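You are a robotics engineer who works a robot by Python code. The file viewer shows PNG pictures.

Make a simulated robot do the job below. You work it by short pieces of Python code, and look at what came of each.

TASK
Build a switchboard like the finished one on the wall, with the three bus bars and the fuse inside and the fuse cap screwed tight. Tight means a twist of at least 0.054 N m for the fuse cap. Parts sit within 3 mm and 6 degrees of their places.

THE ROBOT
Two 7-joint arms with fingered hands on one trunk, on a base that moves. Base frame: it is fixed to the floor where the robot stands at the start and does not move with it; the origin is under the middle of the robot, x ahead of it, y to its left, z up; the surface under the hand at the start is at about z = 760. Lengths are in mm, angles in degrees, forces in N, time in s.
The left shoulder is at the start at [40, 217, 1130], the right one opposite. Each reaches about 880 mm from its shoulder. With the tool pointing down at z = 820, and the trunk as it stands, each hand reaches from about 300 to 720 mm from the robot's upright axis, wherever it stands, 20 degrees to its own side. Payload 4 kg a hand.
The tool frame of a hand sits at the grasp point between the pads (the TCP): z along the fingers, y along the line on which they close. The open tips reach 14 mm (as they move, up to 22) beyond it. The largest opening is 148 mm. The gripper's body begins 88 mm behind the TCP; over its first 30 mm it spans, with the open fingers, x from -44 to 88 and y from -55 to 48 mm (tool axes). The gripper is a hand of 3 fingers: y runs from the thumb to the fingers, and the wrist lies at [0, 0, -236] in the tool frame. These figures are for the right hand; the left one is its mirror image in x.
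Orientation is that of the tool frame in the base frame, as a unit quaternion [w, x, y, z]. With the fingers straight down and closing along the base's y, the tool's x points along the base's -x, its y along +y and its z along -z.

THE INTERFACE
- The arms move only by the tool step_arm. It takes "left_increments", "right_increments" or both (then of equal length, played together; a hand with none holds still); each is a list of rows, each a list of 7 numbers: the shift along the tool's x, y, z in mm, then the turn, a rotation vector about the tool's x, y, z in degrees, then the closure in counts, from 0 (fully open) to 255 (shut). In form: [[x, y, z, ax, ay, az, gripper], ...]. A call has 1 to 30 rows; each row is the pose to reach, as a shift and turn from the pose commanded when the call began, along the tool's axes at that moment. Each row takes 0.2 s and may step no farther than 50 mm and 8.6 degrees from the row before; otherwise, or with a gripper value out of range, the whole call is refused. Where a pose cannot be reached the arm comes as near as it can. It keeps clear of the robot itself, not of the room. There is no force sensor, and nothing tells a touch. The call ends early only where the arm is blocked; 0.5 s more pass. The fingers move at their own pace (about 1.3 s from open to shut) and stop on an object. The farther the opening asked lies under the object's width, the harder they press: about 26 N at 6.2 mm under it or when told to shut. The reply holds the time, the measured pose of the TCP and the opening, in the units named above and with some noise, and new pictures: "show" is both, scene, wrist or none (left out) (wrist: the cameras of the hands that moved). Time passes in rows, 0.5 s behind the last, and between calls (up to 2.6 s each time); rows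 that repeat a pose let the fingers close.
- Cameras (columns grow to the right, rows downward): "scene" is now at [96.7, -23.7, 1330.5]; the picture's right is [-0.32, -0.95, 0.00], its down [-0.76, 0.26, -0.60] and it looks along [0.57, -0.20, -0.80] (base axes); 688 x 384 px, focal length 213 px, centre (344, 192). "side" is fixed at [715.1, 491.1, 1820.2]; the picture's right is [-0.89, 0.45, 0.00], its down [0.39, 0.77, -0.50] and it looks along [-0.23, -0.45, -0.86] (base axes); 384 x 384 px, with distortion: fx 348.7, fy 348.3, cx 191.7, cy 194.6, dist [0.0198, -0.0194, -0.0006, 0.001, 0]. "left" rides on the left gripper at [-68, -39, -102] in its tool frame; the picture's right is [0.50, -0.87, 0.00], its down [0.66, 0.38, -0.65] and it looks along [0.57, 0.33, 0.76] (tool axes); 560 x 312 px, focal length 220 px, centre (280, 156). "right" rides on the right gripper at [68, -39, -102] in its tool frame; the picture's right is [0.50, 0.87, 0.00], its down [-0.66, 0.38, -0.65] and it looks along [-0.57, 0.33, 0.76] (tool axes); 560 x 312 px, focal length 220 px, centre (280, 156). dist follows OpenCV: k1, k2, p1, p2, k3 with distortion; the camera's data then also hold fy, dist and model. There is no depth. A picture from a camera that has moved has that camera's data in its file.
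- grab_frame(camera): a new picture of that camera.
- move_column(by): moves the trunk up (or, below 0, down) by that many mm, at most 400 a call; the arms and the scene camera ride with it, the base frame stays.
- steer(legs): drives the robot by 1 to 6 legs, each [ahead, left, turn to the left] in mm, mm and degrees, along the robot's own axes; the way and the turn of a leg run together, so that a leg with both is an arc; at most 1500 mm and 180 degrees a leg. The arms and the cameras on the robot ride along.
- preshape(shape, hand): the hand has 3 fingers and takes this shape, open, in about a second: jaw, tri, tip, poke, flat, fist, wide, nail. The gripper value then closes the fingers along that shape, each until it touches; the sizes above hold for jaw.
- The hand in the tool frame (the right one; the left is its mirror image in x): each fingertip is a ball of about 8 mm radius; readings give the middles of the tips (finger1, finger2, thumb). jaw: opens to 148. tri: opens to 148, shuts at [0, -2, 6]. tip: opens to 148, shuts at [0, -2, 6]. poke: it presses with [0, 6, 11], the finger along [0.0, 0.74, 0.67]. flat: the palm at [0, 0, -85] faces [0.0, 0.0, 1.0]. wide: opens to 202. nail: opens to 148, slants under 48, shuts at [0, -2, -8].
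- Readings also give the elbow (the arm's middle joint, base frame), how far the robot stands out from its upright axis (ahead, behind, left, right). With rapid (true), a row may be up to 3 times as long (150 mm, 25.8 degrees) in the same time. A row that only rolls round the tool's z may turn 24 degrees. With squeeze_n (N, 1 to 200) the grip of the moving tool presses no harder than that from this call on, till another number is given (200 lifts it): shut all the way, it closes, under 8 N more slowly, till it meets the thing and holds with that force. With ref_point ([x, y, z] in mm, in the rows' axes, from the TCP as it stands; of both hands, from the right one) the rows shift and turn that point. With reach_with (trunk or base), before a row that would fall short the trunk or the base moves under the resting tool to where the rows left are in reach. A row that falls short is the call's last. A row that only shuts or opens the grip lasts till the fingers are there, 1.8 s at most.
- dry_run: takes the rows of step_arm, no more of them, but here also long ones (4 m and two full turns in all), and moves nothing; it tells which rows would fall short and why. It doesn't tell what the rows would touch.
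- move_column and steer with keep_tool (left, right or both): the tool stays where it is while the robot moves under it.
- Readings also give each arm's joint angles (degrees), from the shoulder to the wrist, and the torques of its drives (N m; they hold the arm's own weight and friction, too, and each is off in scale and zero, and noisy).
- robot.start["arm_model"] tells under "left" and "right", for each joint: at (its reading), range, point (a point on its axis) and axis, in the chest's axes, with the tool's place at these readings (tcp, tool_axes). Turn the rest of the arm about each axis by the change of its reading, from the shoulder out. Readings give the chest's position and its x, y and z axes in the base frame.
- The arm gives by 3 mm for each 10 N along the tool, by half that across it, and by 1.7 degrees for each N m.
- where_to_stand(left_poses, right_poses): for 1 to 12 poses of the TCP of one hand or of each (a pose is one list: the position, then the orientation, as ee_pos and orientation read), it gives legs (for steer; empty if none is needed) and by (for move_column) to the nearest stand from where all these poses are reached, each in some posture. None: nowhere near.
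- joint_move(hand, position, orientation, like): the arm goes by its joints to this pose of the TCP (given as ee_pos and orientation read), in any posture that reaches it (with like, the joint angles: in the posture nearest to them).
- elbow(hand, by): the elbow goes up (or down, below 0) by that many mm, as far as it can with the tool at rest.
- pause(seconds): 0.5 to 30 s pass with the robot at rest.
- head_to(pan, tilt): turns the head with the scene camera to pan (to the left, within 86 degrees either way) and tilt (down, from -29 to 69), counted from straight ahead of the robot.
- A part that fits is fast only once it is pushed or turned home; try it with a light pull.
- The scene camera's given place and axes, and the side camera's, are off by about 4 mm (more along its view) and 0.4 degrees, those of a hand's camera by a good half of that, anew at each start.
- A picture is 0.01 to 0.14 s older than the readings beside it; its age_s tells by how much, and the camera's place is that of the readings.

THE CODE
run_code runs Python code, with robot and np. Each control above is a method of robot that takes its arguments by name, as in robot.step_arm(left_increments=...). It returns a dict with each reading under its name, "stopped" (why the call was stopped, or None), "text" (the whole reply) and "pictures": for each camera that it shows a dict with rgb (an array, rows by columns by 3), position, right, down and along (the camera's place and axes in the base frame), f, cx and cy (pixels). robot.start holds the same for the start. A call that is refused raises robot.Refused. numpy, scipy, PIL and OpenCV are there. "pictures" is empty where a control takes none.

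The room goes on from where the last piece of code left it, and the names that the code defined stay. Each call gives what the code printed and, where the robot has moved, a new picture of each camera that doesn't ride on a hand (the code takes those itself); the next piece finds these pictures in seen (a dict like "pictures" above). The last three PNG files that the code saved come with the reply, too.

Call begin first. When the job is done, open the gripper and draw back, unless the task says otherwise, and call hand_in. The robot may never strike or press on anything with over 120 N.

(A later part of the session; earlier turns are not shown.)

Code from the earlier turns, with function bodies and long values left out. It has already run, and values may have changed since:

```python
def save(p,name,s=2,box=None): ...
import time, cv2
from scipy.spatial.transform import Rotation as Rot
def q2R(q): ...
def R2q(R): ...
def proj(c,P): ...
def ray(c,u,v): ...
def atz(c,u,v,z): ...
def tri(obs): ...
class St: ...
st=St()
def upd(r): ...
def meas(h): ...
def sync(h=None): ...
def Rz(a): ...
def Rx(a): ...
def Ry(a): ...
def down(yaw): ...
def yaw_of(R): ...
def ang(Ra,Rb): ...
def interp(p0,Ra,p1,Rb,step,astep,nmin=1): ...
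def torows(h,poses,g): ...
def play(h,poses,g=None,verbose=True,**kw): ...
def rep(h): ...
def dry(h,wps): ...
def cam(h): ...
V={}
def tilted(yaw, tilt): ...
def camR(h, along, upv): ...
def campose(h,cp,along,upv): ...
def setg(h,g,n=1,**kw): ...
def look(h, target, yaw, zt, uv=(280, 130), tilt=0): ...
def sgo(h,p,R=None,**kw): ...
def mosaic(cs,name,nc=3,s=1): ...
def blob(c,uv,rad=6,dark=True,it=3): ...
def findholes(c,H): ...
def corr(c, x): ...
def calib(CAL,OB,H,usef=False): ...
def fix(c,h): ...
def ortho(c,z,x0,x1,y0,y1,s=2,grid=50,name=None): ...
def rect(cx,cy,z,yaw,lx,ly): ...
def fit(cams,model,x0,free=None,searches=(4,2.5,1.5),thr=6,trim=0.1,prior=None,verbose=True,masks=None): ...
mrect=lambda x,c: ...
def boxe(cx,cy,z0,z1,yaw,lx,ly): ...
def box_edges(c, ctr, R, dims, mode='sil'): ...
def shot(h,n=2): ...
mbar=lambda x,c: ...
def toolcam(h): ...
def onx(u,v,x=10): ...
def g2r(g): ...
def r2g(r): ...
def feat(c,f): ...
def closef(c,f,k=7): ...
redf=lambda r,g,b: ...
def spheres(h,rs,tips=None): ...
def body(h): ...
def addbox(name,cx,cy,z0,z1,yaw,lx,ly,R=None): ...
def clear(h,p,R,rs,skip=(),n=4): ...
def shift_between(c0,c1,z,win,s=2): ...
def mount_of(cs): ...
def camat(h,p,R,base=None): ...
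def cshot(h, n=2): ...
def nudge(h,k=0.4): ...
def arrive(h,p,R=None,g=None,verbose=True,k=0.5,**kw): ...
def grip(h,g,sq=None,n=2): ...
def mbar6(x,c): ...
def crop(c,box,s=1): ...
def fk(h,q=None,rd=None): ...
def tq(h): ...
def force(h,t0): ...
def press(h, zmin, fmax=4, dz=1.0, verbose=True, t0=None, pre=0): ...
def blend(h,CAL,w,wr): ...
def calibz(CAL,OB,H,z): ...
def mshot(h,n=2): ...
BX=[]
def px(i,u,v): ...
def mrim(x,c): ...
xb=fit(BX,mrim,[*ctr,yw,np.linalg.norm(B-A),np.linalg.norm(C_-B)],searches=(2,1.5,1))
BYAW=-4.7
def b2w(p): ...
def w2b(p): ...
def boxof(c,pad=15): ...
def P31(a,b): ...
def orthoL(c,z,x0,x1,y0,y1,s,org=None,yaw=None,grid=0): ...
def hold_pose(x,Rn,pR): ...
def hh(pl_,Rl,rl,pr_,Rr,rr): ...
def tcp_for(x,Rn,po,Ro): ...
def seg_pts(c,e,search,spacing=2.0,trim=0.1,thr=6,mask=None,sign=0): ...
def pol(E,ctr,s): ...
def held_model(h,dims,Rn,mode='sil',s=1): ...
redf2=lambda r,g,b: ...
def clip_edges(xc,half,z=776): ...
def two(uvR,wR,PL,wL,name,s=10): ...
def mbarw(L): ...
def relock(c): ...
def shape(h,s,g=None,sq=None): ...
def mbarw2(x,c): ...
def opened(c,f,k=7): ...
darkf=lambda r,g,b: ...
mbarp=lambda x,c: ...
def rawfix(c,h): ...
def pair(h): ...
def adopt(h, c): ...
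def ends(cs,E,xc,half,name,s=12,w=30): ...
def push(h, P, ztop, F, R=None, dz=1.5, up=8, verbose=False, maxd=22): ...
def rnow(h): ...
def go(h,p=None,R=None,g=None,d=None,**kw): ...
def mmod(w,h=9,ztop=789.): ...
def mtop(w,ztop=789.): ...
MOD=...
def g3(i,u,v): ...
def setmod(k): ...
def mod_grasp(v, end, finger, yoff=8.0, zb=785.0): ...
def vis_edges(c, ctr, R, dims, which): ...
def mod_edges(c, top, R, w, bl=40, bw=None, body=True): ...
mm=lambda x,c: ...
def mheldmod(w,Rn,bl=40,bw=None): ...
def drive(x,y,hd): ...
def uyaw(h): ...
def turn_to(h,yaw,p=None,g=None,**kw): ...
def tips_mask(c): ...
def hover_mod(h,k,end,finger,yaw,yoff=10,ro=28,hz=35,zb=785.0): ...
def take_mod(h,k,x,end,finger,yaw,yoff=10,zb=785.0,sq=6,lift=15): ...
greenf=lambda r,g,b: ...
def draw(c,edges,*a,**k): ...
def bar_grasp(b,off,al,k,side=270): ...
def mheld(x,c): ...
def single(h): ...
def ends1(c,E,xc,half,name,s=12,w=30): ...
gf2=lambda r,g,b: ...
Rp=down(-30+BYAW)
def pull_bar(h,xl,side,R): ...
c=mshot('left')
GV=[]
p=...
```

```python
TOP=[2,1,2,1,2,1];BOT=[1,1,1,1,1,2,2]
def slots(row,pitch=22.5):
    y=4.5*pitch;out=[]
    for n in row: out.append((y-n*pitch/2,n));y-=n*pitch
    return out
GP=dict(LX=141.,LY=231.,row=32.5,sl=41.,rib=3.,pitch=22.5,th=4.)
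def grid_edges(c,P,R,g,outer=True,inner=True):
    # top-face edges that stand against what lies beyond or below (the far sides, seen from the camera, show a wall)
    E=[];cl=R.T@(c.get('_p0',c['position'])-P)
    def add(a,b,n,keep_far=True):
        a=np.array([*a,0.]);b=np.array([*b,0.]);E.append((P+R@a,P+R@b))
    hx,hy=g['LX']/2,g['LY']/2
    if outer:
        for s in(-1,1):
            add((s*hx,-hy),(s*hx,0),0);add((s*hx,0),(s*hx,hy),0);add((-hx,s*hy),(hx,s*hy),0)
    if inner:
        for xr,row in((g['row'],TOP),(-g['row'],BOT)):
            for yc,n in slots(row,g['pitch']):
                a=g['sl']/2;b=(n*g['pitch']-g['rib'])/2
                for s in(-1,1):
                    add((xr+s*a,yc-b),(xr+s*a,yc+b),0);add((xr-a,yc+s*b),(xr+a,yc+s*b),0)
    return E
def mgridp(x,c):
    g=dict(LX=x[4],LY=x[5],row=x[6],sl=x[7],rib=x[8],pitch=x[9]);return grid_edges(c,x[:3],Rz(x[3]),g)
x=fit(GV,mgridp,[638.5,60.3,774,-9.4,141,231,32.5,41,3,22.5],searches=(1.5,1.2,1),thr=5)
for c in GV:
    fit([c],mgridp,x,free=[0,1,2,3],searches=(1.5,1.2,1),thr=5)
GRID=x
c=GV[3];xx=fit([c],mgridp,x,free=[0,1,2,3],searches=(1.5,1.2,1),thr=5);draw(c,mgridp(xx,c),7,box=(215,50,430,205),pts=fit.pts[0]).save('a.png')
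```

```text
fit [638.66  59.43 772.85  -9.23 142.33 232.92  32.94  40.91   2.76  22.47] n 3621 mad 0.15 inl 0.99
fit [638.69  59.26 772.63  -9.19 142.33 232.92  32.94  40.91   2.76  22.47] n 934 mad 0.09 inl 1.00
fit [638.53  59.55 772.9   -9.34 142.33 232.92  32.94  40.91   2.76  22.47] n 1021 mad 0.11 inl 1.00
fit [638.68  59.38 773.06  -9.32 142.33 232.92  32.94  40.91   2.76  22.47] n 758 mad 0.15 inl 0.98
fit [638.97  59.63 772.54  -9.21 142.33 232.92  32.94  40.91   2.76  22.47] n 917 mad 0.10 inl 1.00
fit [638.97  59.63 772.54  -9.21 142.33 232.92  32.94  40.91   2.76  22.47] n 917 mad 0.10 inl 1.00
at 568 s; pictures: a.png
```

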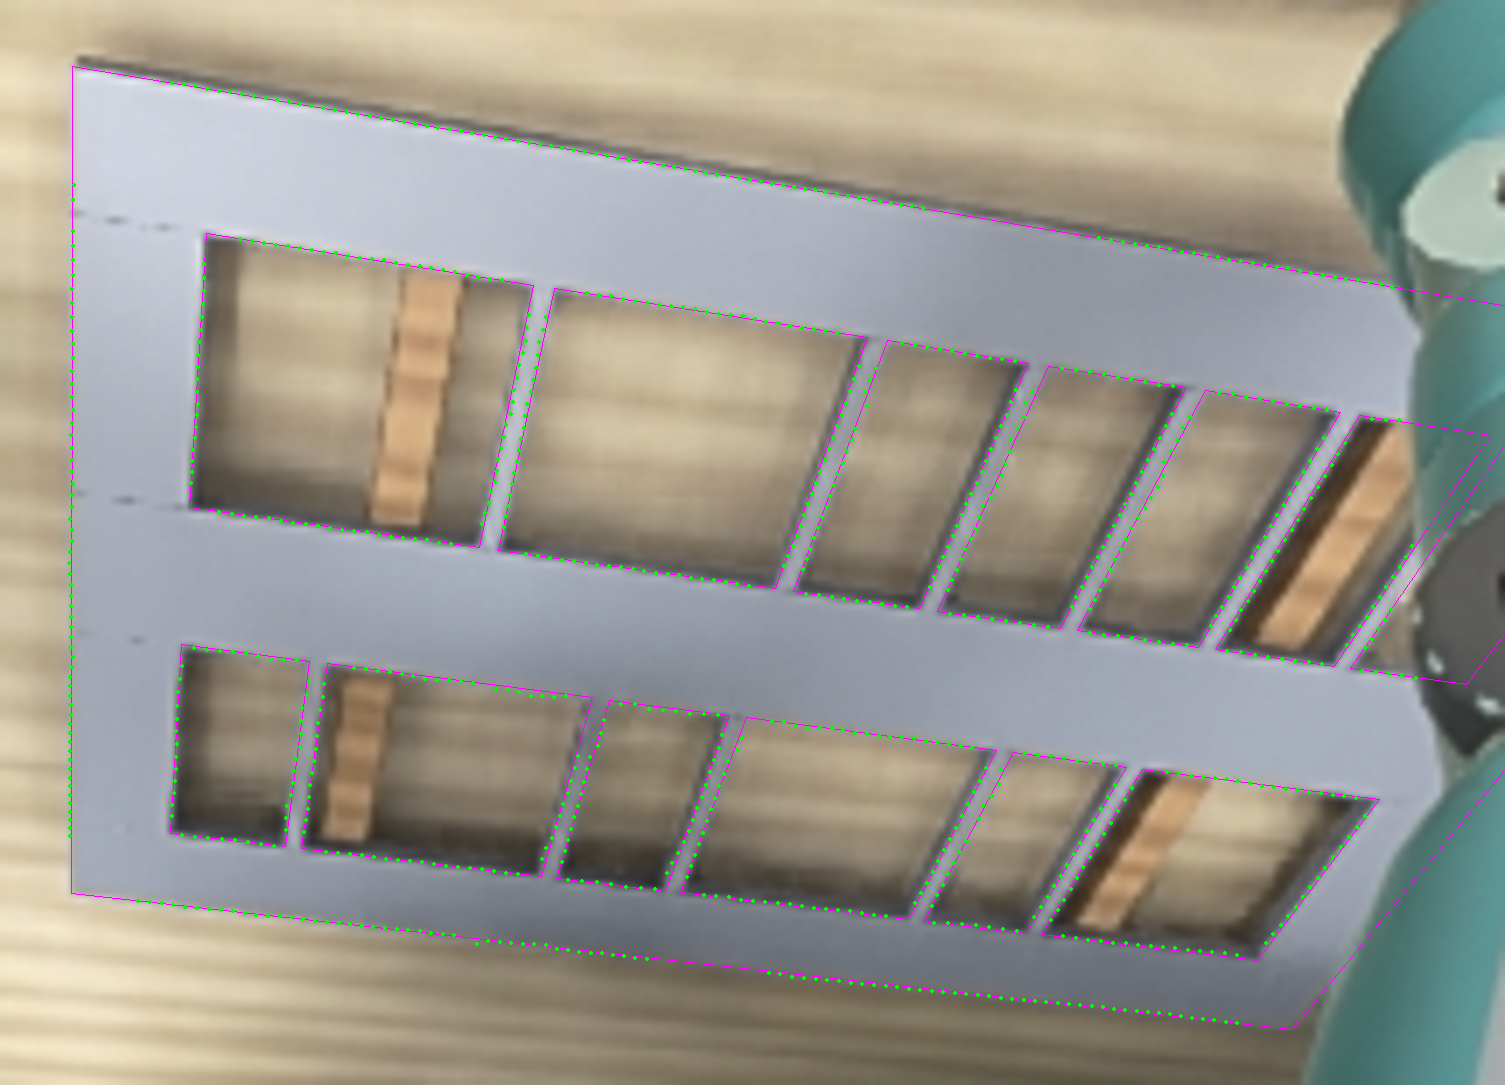

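```python
GP=dict(LX=142.4,LY=233.,row=33.,sl=41.,rib=2.8,pitch=22.5,th=3.)
def mrim2(x,c): return rect(x[0],x[1],x[2],x[3],x[4],x[5])+rect(x[0],x[1],x[2],x[3],x[6],x[7])
for k in ('box1','box2','grid1'): fit([V[k]],mrim2,np.r_[xb,144,234],free=[0,1,3,4,5,6,7],searches=(1.5,1,1),thr=5)
for c in BX: fit([c],mrim2,np.r_[xb,144,234],free=[0,1,3,4,5,6,7],searches=(1.5,1,1),thr=5)
go('left',[500,200,900],down(190),verbose=False)
drive(45,50,0)
upd(robot.head_to(pan=5,tilt=52))
def g2w(x,p): return np.r_[x[:2],0]+Rz(x[3])@np.array(p,float)
pG=g2w(GRID,[-17,11.25,777.3]);RG=down(210+GRID[3]);print(pG,clear('left',pG,RG,40))
print(dry('left',[(pG+[0,0,40],RG),(pG,RG),(pG+[0,0,60],RG),(b2w([-17,11.25,840]),down(210+BYAW)),(b2w([-17,11.25,808]),down(210+BYAW))]))
```

```text
fit [447.55  83.68 804.94  -4.92 147.06 240.02 147.06 233.83] n 474 mad 0.04 inl 0.99
fit [445.73  83.77 804.94  -4.96 150.04 239.95 150.04 233.69] n 546 mad 0.06 inl 1.00
fit [447.2   83.51 804.94  -4.92 150.49 240.4  144.09 233.81] n 306 mad 0.06 inl 0.99
fit [447.27  84.29 804.94  -4.7  150.37 240.38 144.19 234.14] n 674 mad 0.10 inl 1.00
fit [447.08  84.76 804.94  -4.73 150.29 241.31 144.31 233.15] n 515 mad 0.11 inl 1.00
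fit [446.91  84.54 804.94  -4.77 150.14 240.9  143.69 234.5 ] n 615 mad 0.07 inl 1.00
fit [448.05  84.46 804.94  -4.8  150.49 240.52 144.14 234.39] n 614 mad 0.08 inl 1.00
None [46.6, 50.0, -0.3] [435.7, 295.0, 898.8] [473.0, -104.8, 918.7]
[623.69  73.26 777.3 ] [(21.4, 'sample'), (51.3, 'sboard'), (52.7, 'boxframe'), (56.5, 'wallB')]
every row is in reach
left fingertips at the last pose, as now bent (base frame): [[385.0, 30.0, 803.0], [514.0, 91.0, 803.0], [397.0, 172.0, 802.0]]
at 574 s; pictures: scene, side
```

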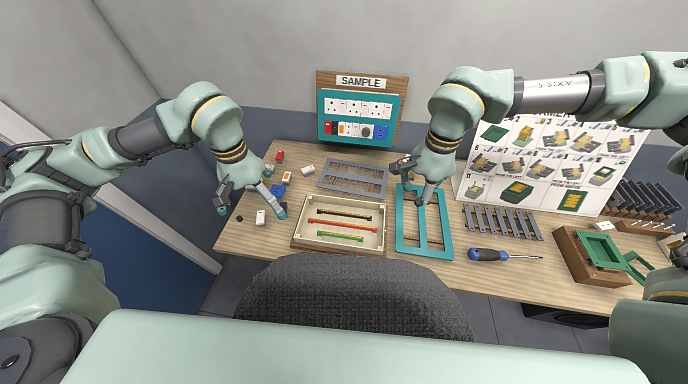

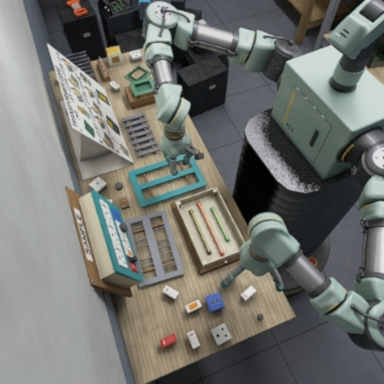

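```python
xb=np.array([447.2,84.35,805.,-4.76,150.2,240.2,144.1,234.1]);BOX=np.array([447.2,84.35,0]);BYAW=-4.76
def relock(c):
    x=fit([c],mrim2,xb,free=[0,1,2,3],searches=(2.5,1.5,1),verbose=False,prior=[.3,.3,.3,1,0,0,0,0])
    d=dict(c);R=Rz(xb[3]-x[3]);d['position']=xb[:3]+R@(c['position']-x[:3])
    for k in('right','down','along'): d[k]=R@c[k]
    d['lock']=(x[:3]-xb[:3],x[3]-xb[3]);return d
go('right',[420,-220,920],verbose=False)
go('left',[580,90,860],RG,g=r2g(39.5),verbose=False)
arrive('left',pG+[0,0,25],RG,step=20,k=0.7)
print(st.last['left_fingertips'])
c=cshot('left')
mgrid=lambda x,c:grid_edges(c,x[:3],Rz(x[3]),GP)
xg=fit([c],mgrid,GRID[:4],searches=(3,2,1.2,1),thr=5)
draw(c,mgrid(xg,c),2.8,box=(0,0,560,312)).save('a.png')
```

```text
left t581 p [624.   72.7 802.3] err [ 0.31 -0.56  0.  ] aerr [ 0.02 -0.11 -0.26] yaw -159.5 w 62.9 q [75, 9, -80, 68, -143, 112, 131]
[[-33.0, 19.4, 6.3], [34.4, 19.4, 6.4], [-0.1, -38.4, 6.4]]
fit [639.1   59.47 773.83  -9.09] n 1243 mad 0.16 inl 0.99
at 581 s; pictures: scene, side, a.png
```

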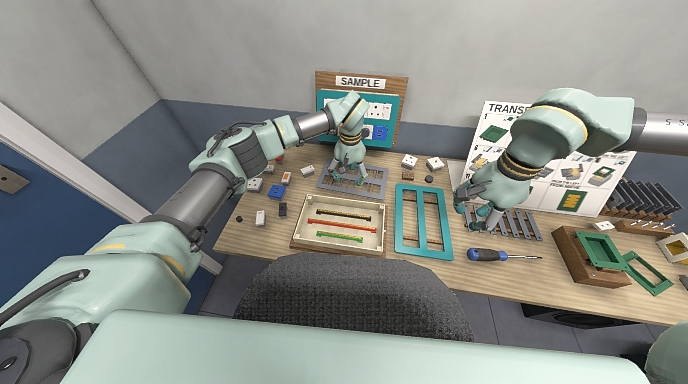

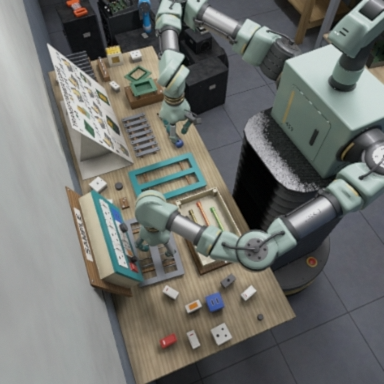

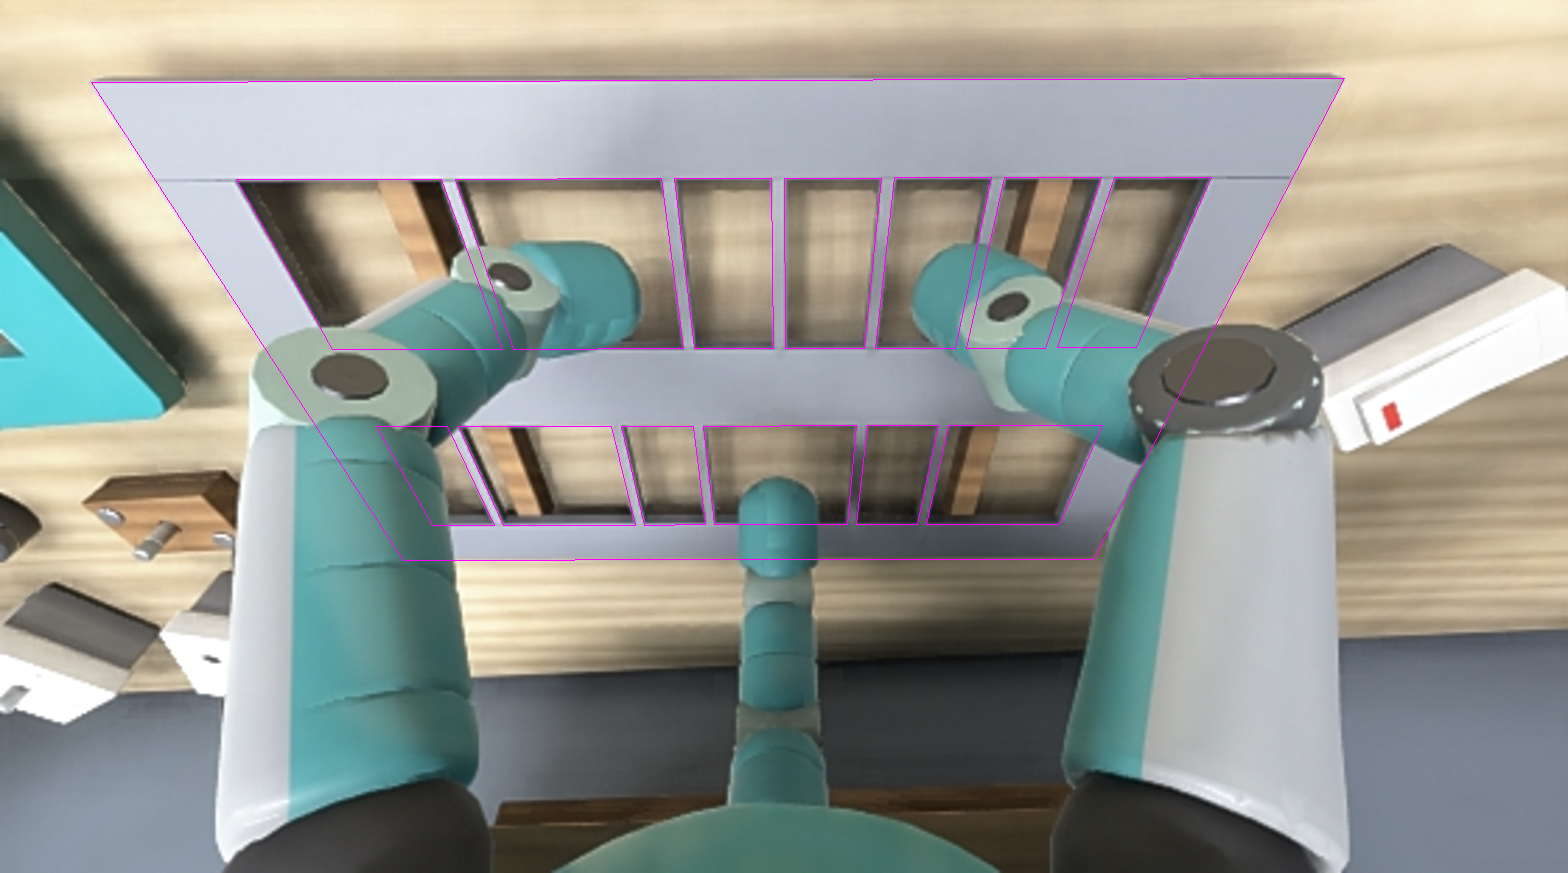

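```python
pG=g2w(xg,[-16.5,11.25,xg[2]+3.7]);RG=down(210+xg[3])
go('left',pG+[0,0,14],RG,step=8,hold=1,verbose=False)
L=press('left',pG[2],2.5,dz=2)
c0=cshot('left');x1=fit([c0],mgrid,xg,searches=(3,2,1.2,1),thr=5)
if L[-1,0]<pG[2]+0.1:
    grip('left',255,10,n=4)
    c1=cshot('left');x1=fit([c1],mgrid,x1,searches=(4,2,1.2,1),thr=5)
    go('left',d=[0,0,12],step=4,hold=2,verbose=False);print(st.last['left_fingertips'])
    c2=cshot('left')
    mgrid6=lambda x,c:grid_edges(c,x[:3],Rz(x[3])@Rx(x[4])@Ry(x[5]),GP)
    x2=fit([c2],mgrid6,np.r_[x1+[0,0,12,0],0,0],searches=(5,3,2,1.2,1),thr=5)
    draw(c2,mgrid6(x2,c2),2.8,box=(0,0,560,312)).save('a.png')
else: save(c0,'a.png',2.8)
```

```text
cmd z, read z, fk z, F
 [[787.5 787.1 789.4   0.   -0.1  -0.2]
 [785.5 785.2 788.2   0.   -0.2  -0.2]
 [783.5 782.8 785.6   0.   -0.5  -0.2]
 [781.5 781.4 784.4  -0.   -0.1  -0.2]
 [779.5 779.6 782.3   0.1  -0.1  -0. ]
 [777.5 777.2 780.2  -0.1  -0.    0.3]]
fit [639.55  59.28 774.08  -9.43] n 1308 mad 0.19 inl 0.99
left grip 255 w 52.9 tips [[-29.0, 16.6, 5.0], [27.7, 15.8, 4.7], [-0.2, -34.2, 5.8]]
fit [636.96  59.99 774.91  -8.7 ] n 1242 mad 0.19 inl 0.96
[[-29.5, 17.1, 6.4], [27.7, 15.8, 4.7], [-0.2, -34.2, 5.8]]
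fit [636.76  59.76 786.57  -9.38  -0.19  -0.  ] n 1272 mad 0.16 inl 0.99
at 587 s; pictures: scene, side, a.png
```

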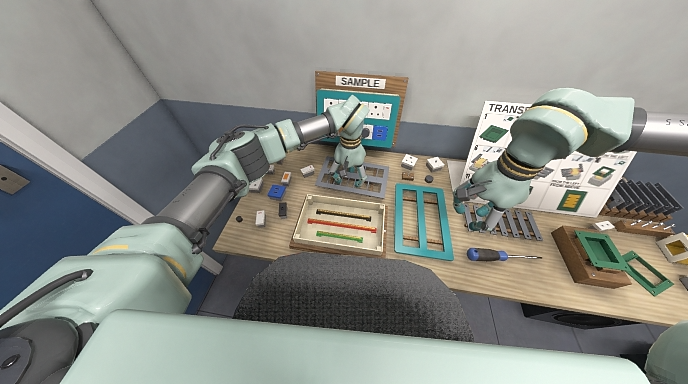

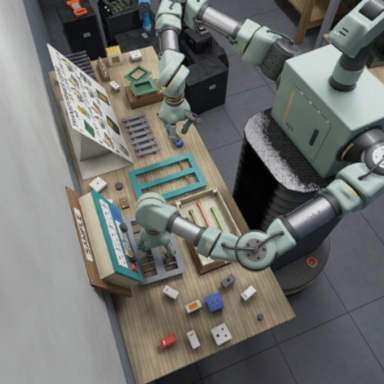

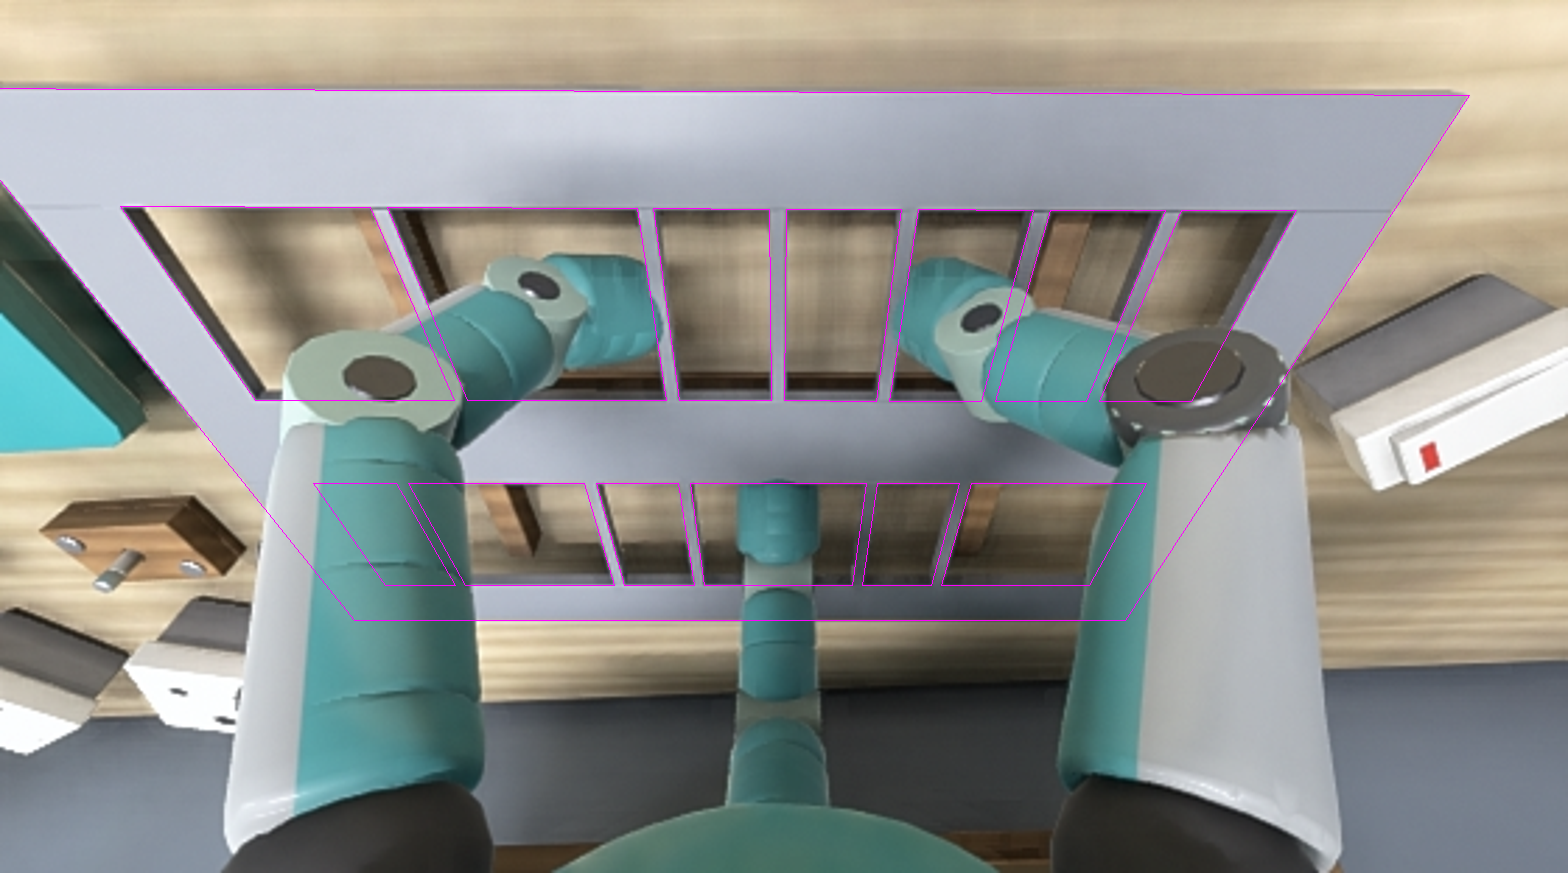

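```python
go('left',d=[-20,0,8],step=8,verbose=False)
print(clear('left',st.cmd['left'][0]+[0,0,35],RG,34))
go('left',d=[-5,0,35],step=10,verbose=False)
Rn_G=down(210).T
def rel(x6,pR,Rn):
    p,R=pR;Ro=Rz(x6[3])@Rx(x6[4])@Ry(x6[5]);return np.r_[R.T@(x6[:3]-p),np.degrees(Rot.from_matrix(Rn.T@R.T@Ro).as_rotvec())]
xh=rel(x2,c2['tcp'],Rn_G);print(xh)
pA,RA=tcp_for(xh,Rn_G,b2w([0,0,825]),Rz(BYAW))
go('left',pA+[0,0,5],RA,step=15,astep=2,verbose=False)
arrive('left',pA,RA,k=0.6)
def mgridh(x,c):
    P,R=hold_pose(x,Rn_G,c['hold']);return grid_edges(c,P,R,GP)
c=cshot('left');c['hold']=c['tcp']
xh=fit([c],mgridh,xh,searches=(3,2,1.2,1),thr=5)
draw(c,mgridh(xh,c)+mrim2(xb,c),2.8,box=(0,0,560,312)).save('a.png')
```

```text
[(20.0, 'sample'), (58.9, 'wallB'), (62.6, 'boxframe'), (81.5, 'sboard')]
[ 6.58 16.89  2.96 -0.19 -0.   -0.28]
left t593 p [433.2  96.5 827.9] err [-0.78 -0.25 -0.1 ] aerr [ 0.17 -0.02 -0.23] yaw -154.7 w 52.9 q [71, 22, -80, 119, -149, 127, 165]
fit [ 6.42 16.67  3.25 -0.1   0.73 -0.48] n 1142 mad 0.14 inl 0.98
at 593 s; pictures: scene, side, a.png
```

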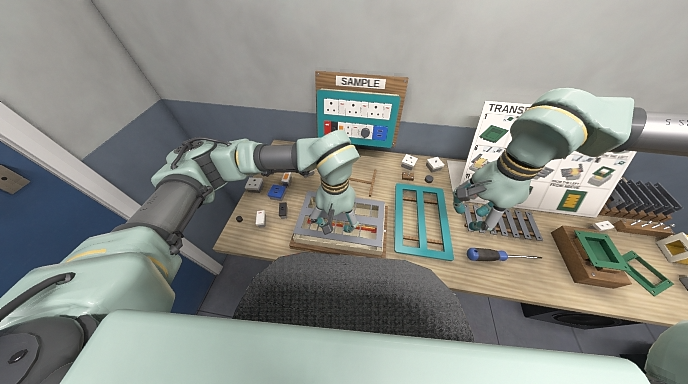

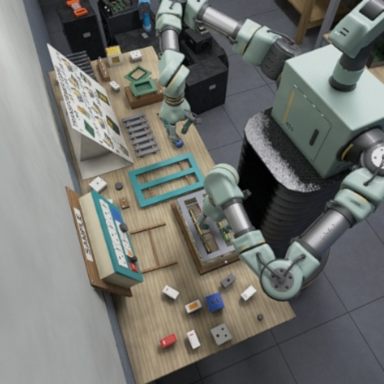

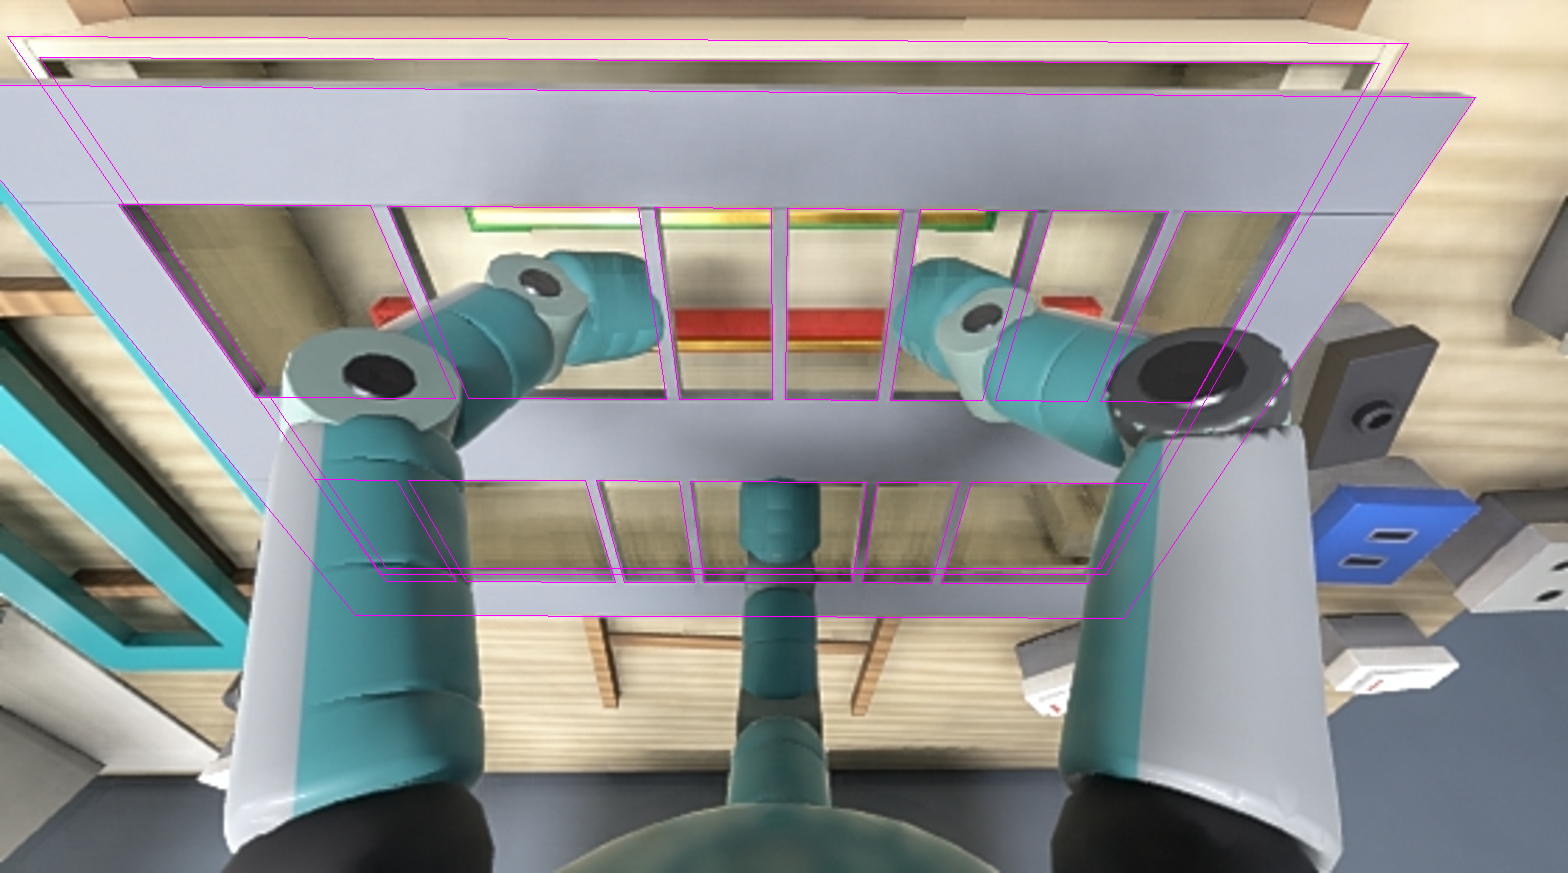

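```python
pB,RB=tcp_for(xh,Rn_G,b2w([0,0,812.5]),Rz(BYAW))
go('left',pB,RB,step=5,hold=2)
turn_to('right',55,[430,-200,900],g=0,verbose=False)
pR=b2w([0,-150,880]);print(hh(pB,RB,34,pR,down(55),82))
arrive('right',pR,down(55),k=0.7)
def polymask(c,pts,grow=2):
    m=np.zeros(c['rgb'].shape[:2],np.uint8);uv=proj(c,np.array(pts));hull=cv2.convexHull(np.round(uv*8).astype(np.int32))
    cv2.fillConvexPoly(m,hull,1,shift=3)
    return cv2.dilate(m,cv2.getStructuringElement(cv2.MORPH_ELLIPSE,(2*grow+1,)*2))>0 if grow else m>0
def other_mask(c,h):
    # the other hand as seen by this camera
    p,R=meas(h);tips=np.array(st.last[h+'_fingertips']);S=np.vstack([spheres(h,[np.linalg.norm(t[:2]) for t in tips],tips),body(h)]);m=np.zeros(c['rgb'].shape[:2],np.uint8)
    for s in S:
        P=p+R@s[:3];z=(P-c['position'])@c['along']
        if z>s[3]+5:
            uv=proj(c,P)
            if abs(uv).max()<3000: cv2.circle(m,(int(uv[0]),int(uv[1])),int(s[3]*c['f']/z*1.15+2),1,-1)
    return m>0
def subdiv(E,n): return [(e[0]+(e[1]-e[0])*k/n,e[0]+(e[1]-e[0])*(k+1)/n) for e in E for k in range(n)]
def grid_vs_box(c,P,Ro,name=None):
    x6=np.r_[P,np.degrees(np.arctan2(Ro[1,0],Ro[0,0])),0,0]
    xg=fit([c],mgrid6,x6,searches=(3,2,1.2,1),thr=5,prior=[.05,.05,.05,.1,.3,.3])
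    Rg_=Rz(xg[3])@Rx(xg[4])@Ry(xg[5])
    pts=[xg[:3]+Rg_@[a*71.2,b*116.5,z] for a in(-1,1) for b in(-1,1) for z in(0,-3)]
    mk=c['mask']|polymask(c,pts,1)
    xr=fit([c],lambda x,c:subdiv(mrim2(x,c),6),xb,free=[0,1,2,3],searches=(3,2,1.2,1),thr=5,masks=[mk],trim=0.04,prior=[.05,.05,.3,.1,0,0,0,0])
    d=Rz(-xr[3])@(xg[:3]-xr[:3]);print('grid in box',d,'yaw %.2f'%(xg[3]-xr[3]),'tilt',xg[4:6])
    if name: draw(c,mgrid6(xg,c)[:6]+mrim2(xr,c),2.8,box=(0,0,560,312),pts=fit.pts[0]).save(name)
    return d,xg[3]-xr[3],xg,xr
c=cshot('left');P,Ro=hold_pose(xh,Rn_G,c['tcp']);dl=grid_vs_box(c,P,Ro,'a.png')
cr=mshot('right');cr['mask']=cr['mask']|other_mask(cr,'left');dr=grid_vs_box(cr,P,Ro,'b.png')
```

```text
left t595 p [433.6  96.3 815.3] err [-0.54 -0.29 -0.29] aerr [-0.05  0.26  0.3 ] yaw -154.0 w 52.9 q [70, 22, -80, 119, -151, 126, 166]
32.27318504010174
right t604 p [435.1 -63.7 879.5] err [ 0.35  1.43 -0.5 ] aerr [-0.11  0.2  -0.08] yaw 54.9 w 146.9 q [88, 33, -88, 125, -128, 112, 90]
fit [446.47  84.62 812.36  -4.65  -0.13   0.24] n 973 mad 0.11 inl 0.97
fit [448.15  86.   802.44  -4.97 150.2  240.2  144.1  234.1 ] n 452 mad 0.14 inl 1.00
grid in box [-1.55 -1.52  9.92] yaw 0.32 tilt [-0.13  0.24]
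fit [446.14  82.18 813.18  -4.1   -0.74   1.06] n 461 mad 0.19 inl 0.95
fit [446.38  83.27 804.51  -4.71 150.2  240.2  144.1  234.1 ] n 159 mad 0.11 inl 1.00
grid in box [-0.15 -1.11  8.66] yaw 0.61 tilt [-0.74  1.06]
at 604 s; pictures: scene, side, a.png, b.png
```

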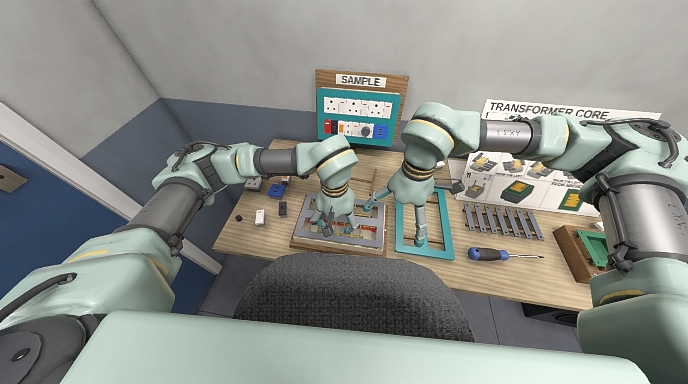

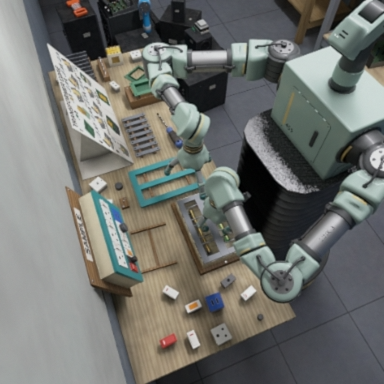

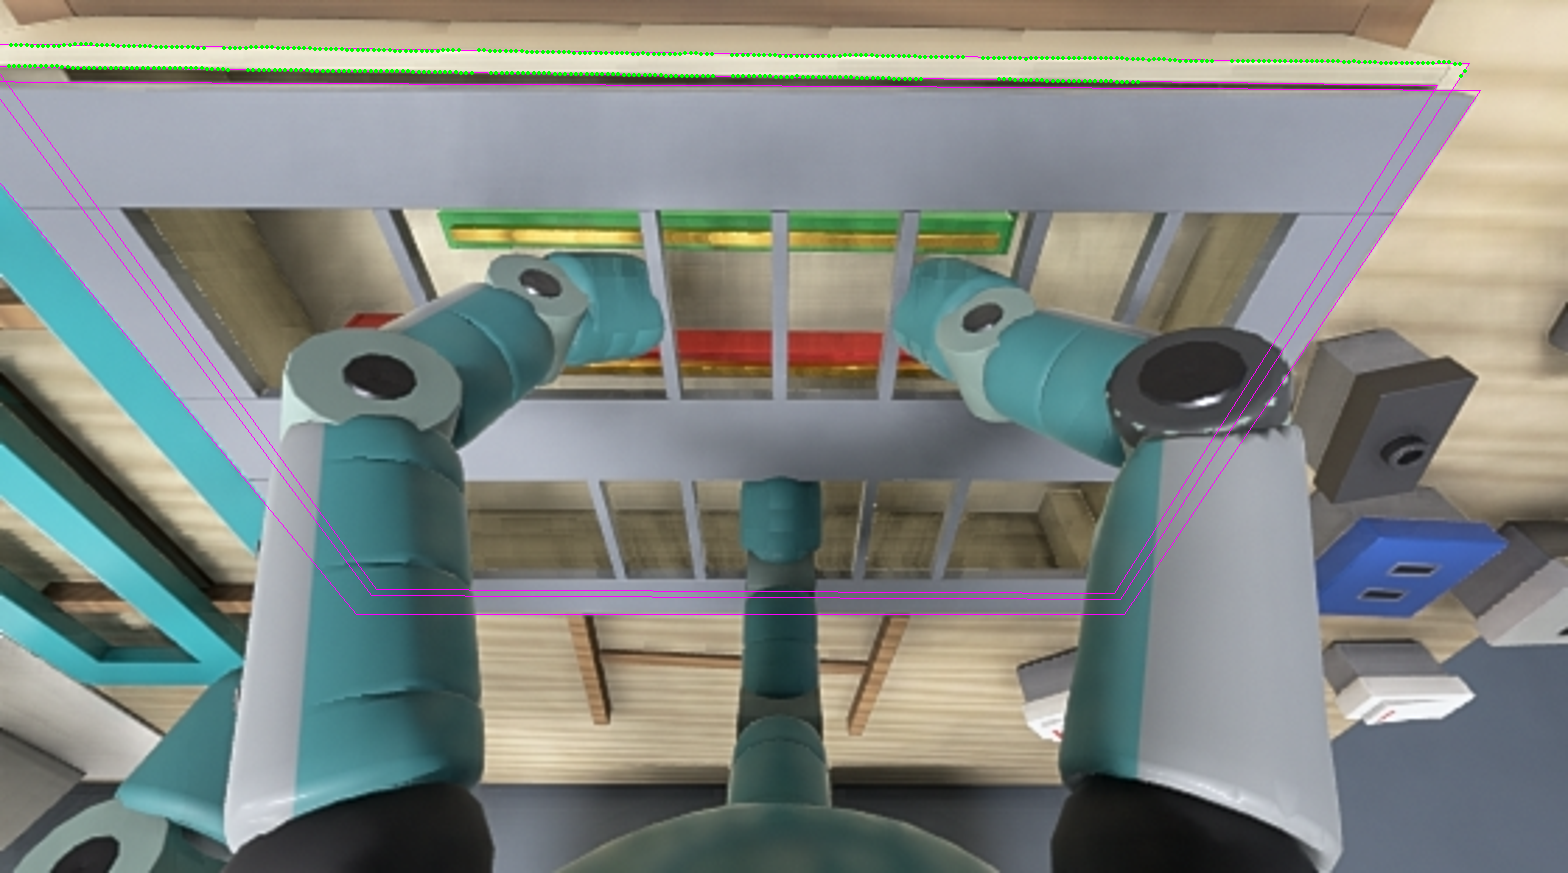

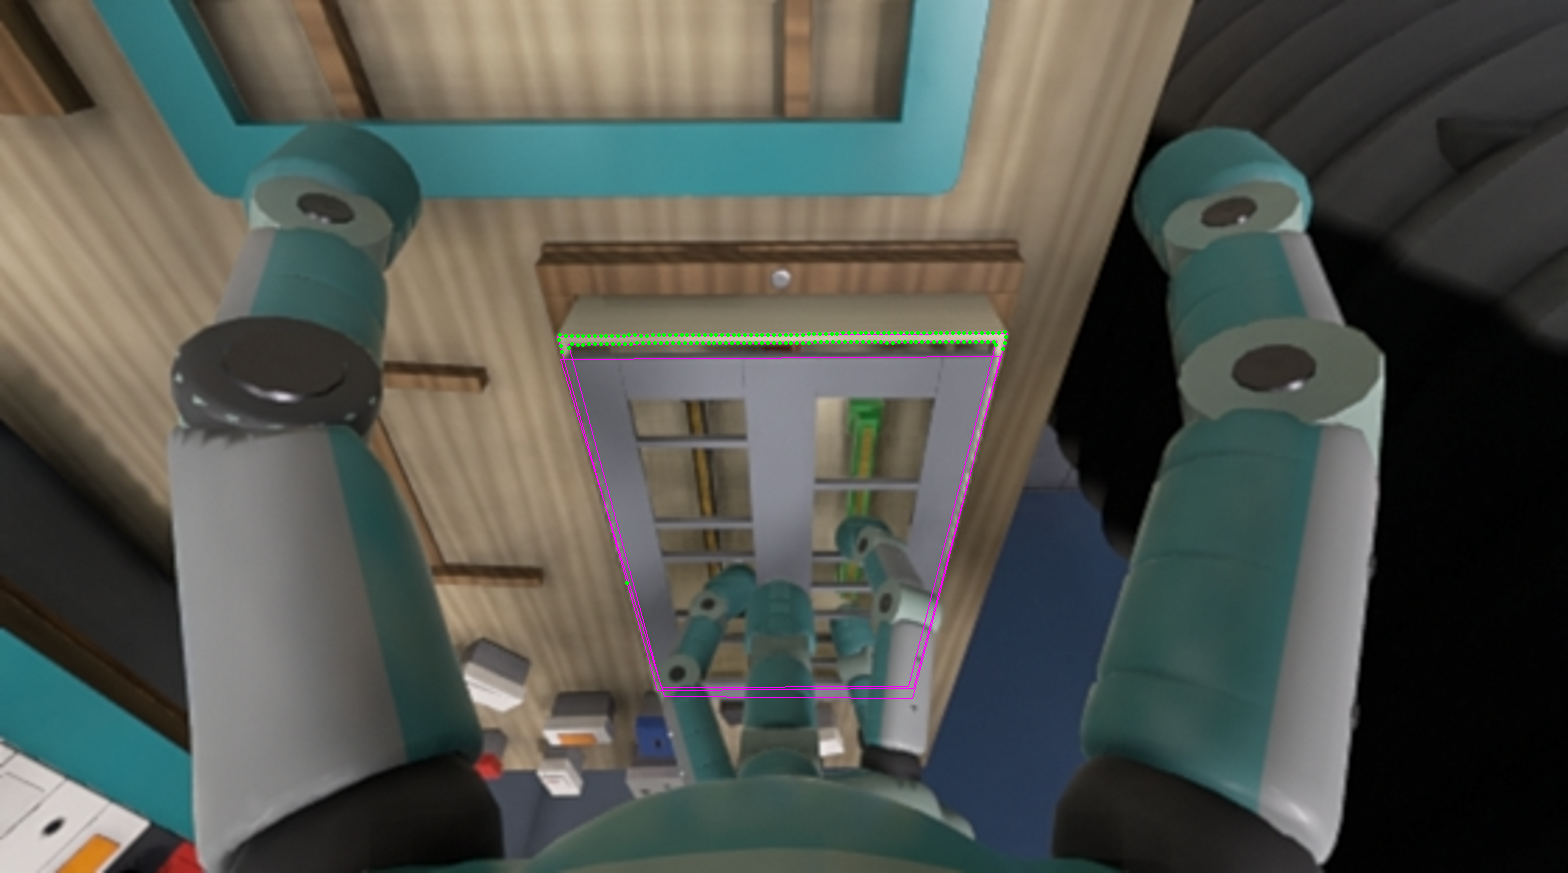

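```python
import inspect
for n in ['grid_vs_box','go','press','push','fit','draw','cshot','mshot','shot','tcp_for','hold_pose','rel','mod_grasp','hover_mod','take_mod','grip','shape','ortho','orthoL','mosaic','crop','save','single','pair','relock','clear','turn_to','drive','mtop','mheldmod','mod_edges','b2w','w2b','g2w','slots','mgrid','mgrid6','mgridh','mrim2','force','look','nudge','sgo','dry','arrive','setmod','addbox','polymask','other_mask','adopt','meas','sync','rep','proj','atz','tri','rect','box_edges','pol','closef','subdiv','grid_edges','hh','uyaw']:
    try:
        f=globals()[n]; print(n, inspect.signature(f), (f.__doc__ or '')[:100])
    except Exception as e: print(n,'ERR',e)
print(st.cmd)
print(pB,RB,xh)
print(slots(TOP),slots(BOT))
print(MOD)
```

```text
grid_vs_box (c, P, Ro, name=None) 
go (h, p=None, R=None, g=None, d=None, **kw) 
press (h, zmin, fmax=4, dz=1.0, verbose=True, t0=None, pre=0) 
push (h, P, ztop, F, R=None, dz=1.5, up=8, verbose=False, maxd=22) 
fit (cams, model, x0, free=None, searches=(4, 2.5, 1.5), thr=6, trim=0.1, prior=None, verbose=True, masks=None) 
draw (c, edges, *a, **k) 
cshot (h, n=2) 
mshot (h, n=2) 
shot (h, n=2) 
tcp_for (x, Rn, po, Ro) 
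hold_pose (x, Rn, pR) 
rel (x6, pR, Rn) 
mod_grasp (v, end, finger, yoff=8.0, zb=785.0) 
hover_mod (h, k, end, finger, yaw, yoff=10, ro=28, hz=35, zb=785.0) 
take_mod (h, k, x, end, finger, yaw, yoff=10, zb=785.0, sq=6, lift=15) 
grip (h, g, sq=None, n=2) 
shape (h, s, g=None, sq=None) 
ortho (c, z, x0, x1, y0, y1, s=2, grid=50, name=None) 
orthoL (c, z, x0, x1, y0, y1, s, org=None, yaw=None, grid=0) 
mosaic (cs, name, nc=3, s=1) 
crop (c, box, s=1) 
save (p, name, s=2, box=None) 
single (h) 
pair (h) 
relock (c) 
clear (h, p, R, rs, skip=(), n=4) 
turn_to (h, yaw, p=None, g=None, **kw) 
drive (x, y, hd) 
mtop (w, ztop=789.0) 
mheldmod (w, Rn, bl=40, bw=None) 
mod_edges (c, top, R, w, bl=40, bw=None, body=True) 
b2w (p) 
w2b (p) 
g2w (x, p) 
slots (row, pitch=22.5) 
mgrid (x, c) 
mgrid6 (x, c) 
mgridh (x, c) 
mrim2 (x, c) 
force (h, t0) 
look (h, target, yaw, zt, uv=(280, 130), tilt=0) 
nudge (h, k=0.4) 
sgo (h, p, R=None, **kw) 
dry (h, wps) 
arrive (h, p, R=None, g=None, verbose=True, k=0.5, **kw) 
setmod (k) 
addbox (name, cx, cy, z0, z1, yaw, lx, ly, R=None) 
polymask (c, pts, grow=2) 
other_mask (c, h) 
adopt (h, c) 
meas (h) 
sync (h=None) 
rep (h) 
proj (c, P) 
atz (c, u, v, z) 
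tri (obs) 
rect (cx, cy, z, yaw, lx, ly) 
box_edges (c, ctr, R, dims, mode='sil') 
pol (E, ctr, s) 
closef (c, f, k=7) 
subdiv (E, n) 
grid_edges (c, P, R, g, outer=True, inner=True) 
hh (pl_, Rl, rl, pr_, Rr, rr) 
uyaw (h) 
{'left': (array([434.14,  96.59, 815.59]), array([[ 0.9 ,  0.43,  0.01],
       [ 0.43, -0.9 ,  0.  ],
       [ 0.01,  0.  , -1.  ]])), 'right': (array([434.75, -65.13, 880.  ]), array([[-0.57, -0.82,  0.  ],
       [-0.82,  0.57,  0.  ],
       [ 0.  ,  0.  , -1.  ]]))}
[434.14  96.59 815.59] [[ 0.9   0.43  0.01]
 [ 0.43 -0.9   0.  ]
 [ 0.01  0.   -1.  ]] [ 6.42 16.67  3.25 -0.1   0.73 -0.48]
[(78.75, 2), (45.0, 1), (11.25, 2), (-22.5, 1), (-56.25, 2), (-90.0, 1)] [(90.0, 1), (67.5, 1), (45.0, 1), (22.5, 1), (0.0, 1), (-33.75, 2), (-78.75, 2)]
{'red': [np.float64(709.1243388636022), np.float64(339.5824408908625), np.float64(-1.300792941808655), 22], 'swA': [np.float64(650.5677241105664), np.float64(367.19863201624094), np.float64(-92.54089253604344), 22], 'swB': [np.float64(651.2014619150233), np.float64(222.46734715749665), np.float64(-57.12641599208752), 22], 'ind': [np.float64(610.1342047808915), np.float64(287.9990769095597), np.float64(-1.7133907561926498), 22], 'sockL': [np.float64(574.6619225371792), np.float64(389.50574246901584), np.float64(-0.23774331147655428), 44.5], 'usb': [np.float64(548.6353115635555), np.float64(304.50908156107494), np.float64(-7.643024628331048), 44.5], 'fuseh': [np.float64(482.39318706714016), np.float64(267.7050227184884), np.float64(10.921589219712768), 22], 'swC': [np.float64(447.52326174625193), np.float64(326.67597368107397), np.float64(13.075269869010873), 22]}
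at 604 s; pictures: none, as the robot has not moved
```

```python
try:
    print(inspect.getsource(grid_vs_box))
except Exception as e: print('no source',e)
import dis
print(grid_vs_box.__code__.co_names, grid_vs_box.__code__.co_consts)
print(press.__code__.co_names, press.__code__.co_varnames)
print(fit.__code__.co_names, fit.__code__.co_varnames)
cl=cshot('left'); cr=cshot('right')
save(cl,'a_l.png',2); save(cr,'a_r.png',2)
print(cl.keys())
```

```text
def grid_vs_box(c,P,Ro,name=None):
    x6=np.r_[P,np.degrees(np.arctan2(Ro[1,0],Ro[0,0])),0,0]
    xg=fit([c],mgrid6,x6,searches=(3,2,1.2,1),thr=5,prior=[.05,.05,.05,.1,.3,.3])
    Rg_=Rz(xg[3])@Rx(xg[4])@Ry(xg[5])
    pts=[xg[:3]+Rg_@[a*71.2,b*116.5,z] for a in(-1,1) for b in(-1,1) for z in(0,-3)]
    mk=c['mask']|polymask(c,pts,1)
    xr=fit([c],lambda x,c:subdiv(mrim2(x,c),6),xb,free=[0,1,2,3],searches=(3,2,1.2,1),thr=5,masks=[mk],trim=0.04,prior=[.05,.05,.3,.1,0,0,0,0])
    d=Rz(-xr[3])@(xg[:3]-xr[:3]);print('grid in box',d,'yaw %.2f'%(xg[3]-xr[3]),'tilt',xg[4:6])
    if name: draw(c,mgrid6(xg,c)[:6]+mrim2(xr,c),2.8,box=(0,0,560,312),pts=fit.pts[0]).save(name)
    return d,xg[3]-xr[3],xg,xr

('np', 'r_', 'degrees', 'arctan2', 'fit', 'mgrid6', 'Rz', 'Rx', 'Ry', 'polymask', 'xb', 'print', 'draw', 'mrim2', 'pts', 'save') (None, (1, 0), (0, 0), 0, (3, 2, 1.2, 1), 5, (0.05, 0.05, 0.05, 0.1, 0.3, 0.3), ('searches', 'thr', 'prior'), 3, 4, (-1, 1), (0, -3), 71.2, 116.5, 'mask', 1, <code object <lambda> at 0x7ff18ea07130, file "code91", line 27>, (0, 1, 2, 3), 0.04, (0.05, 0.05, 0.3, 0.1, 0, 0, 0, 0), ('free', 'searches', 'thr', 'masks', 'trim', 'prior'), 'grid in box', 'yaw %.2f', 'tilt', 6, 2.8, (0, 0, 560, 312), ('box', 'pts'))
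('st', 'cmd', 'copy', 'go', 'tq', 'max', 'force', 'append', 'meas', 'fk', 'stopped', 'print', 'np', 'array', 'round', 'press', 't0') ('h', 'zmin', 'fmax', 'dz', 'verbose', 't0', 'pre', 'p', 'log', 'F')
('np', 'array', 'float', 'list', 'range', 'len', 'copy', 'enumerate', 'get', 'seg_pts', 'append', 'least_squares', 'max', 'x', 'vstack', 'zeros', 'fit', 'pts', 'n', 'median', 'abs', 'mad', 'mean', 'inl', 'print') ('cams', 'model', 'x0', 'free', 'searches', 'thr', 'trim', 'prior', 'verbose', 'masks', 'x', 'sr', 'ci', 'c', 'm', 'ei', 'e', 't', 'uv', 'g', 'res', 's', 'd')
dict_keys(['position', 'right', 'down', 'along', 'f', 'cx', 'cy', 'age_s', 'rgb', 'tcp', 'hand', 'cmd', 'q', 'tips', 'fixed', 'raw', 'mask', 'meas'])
at 604 s; pictures: a_l.png, a_r.png
```

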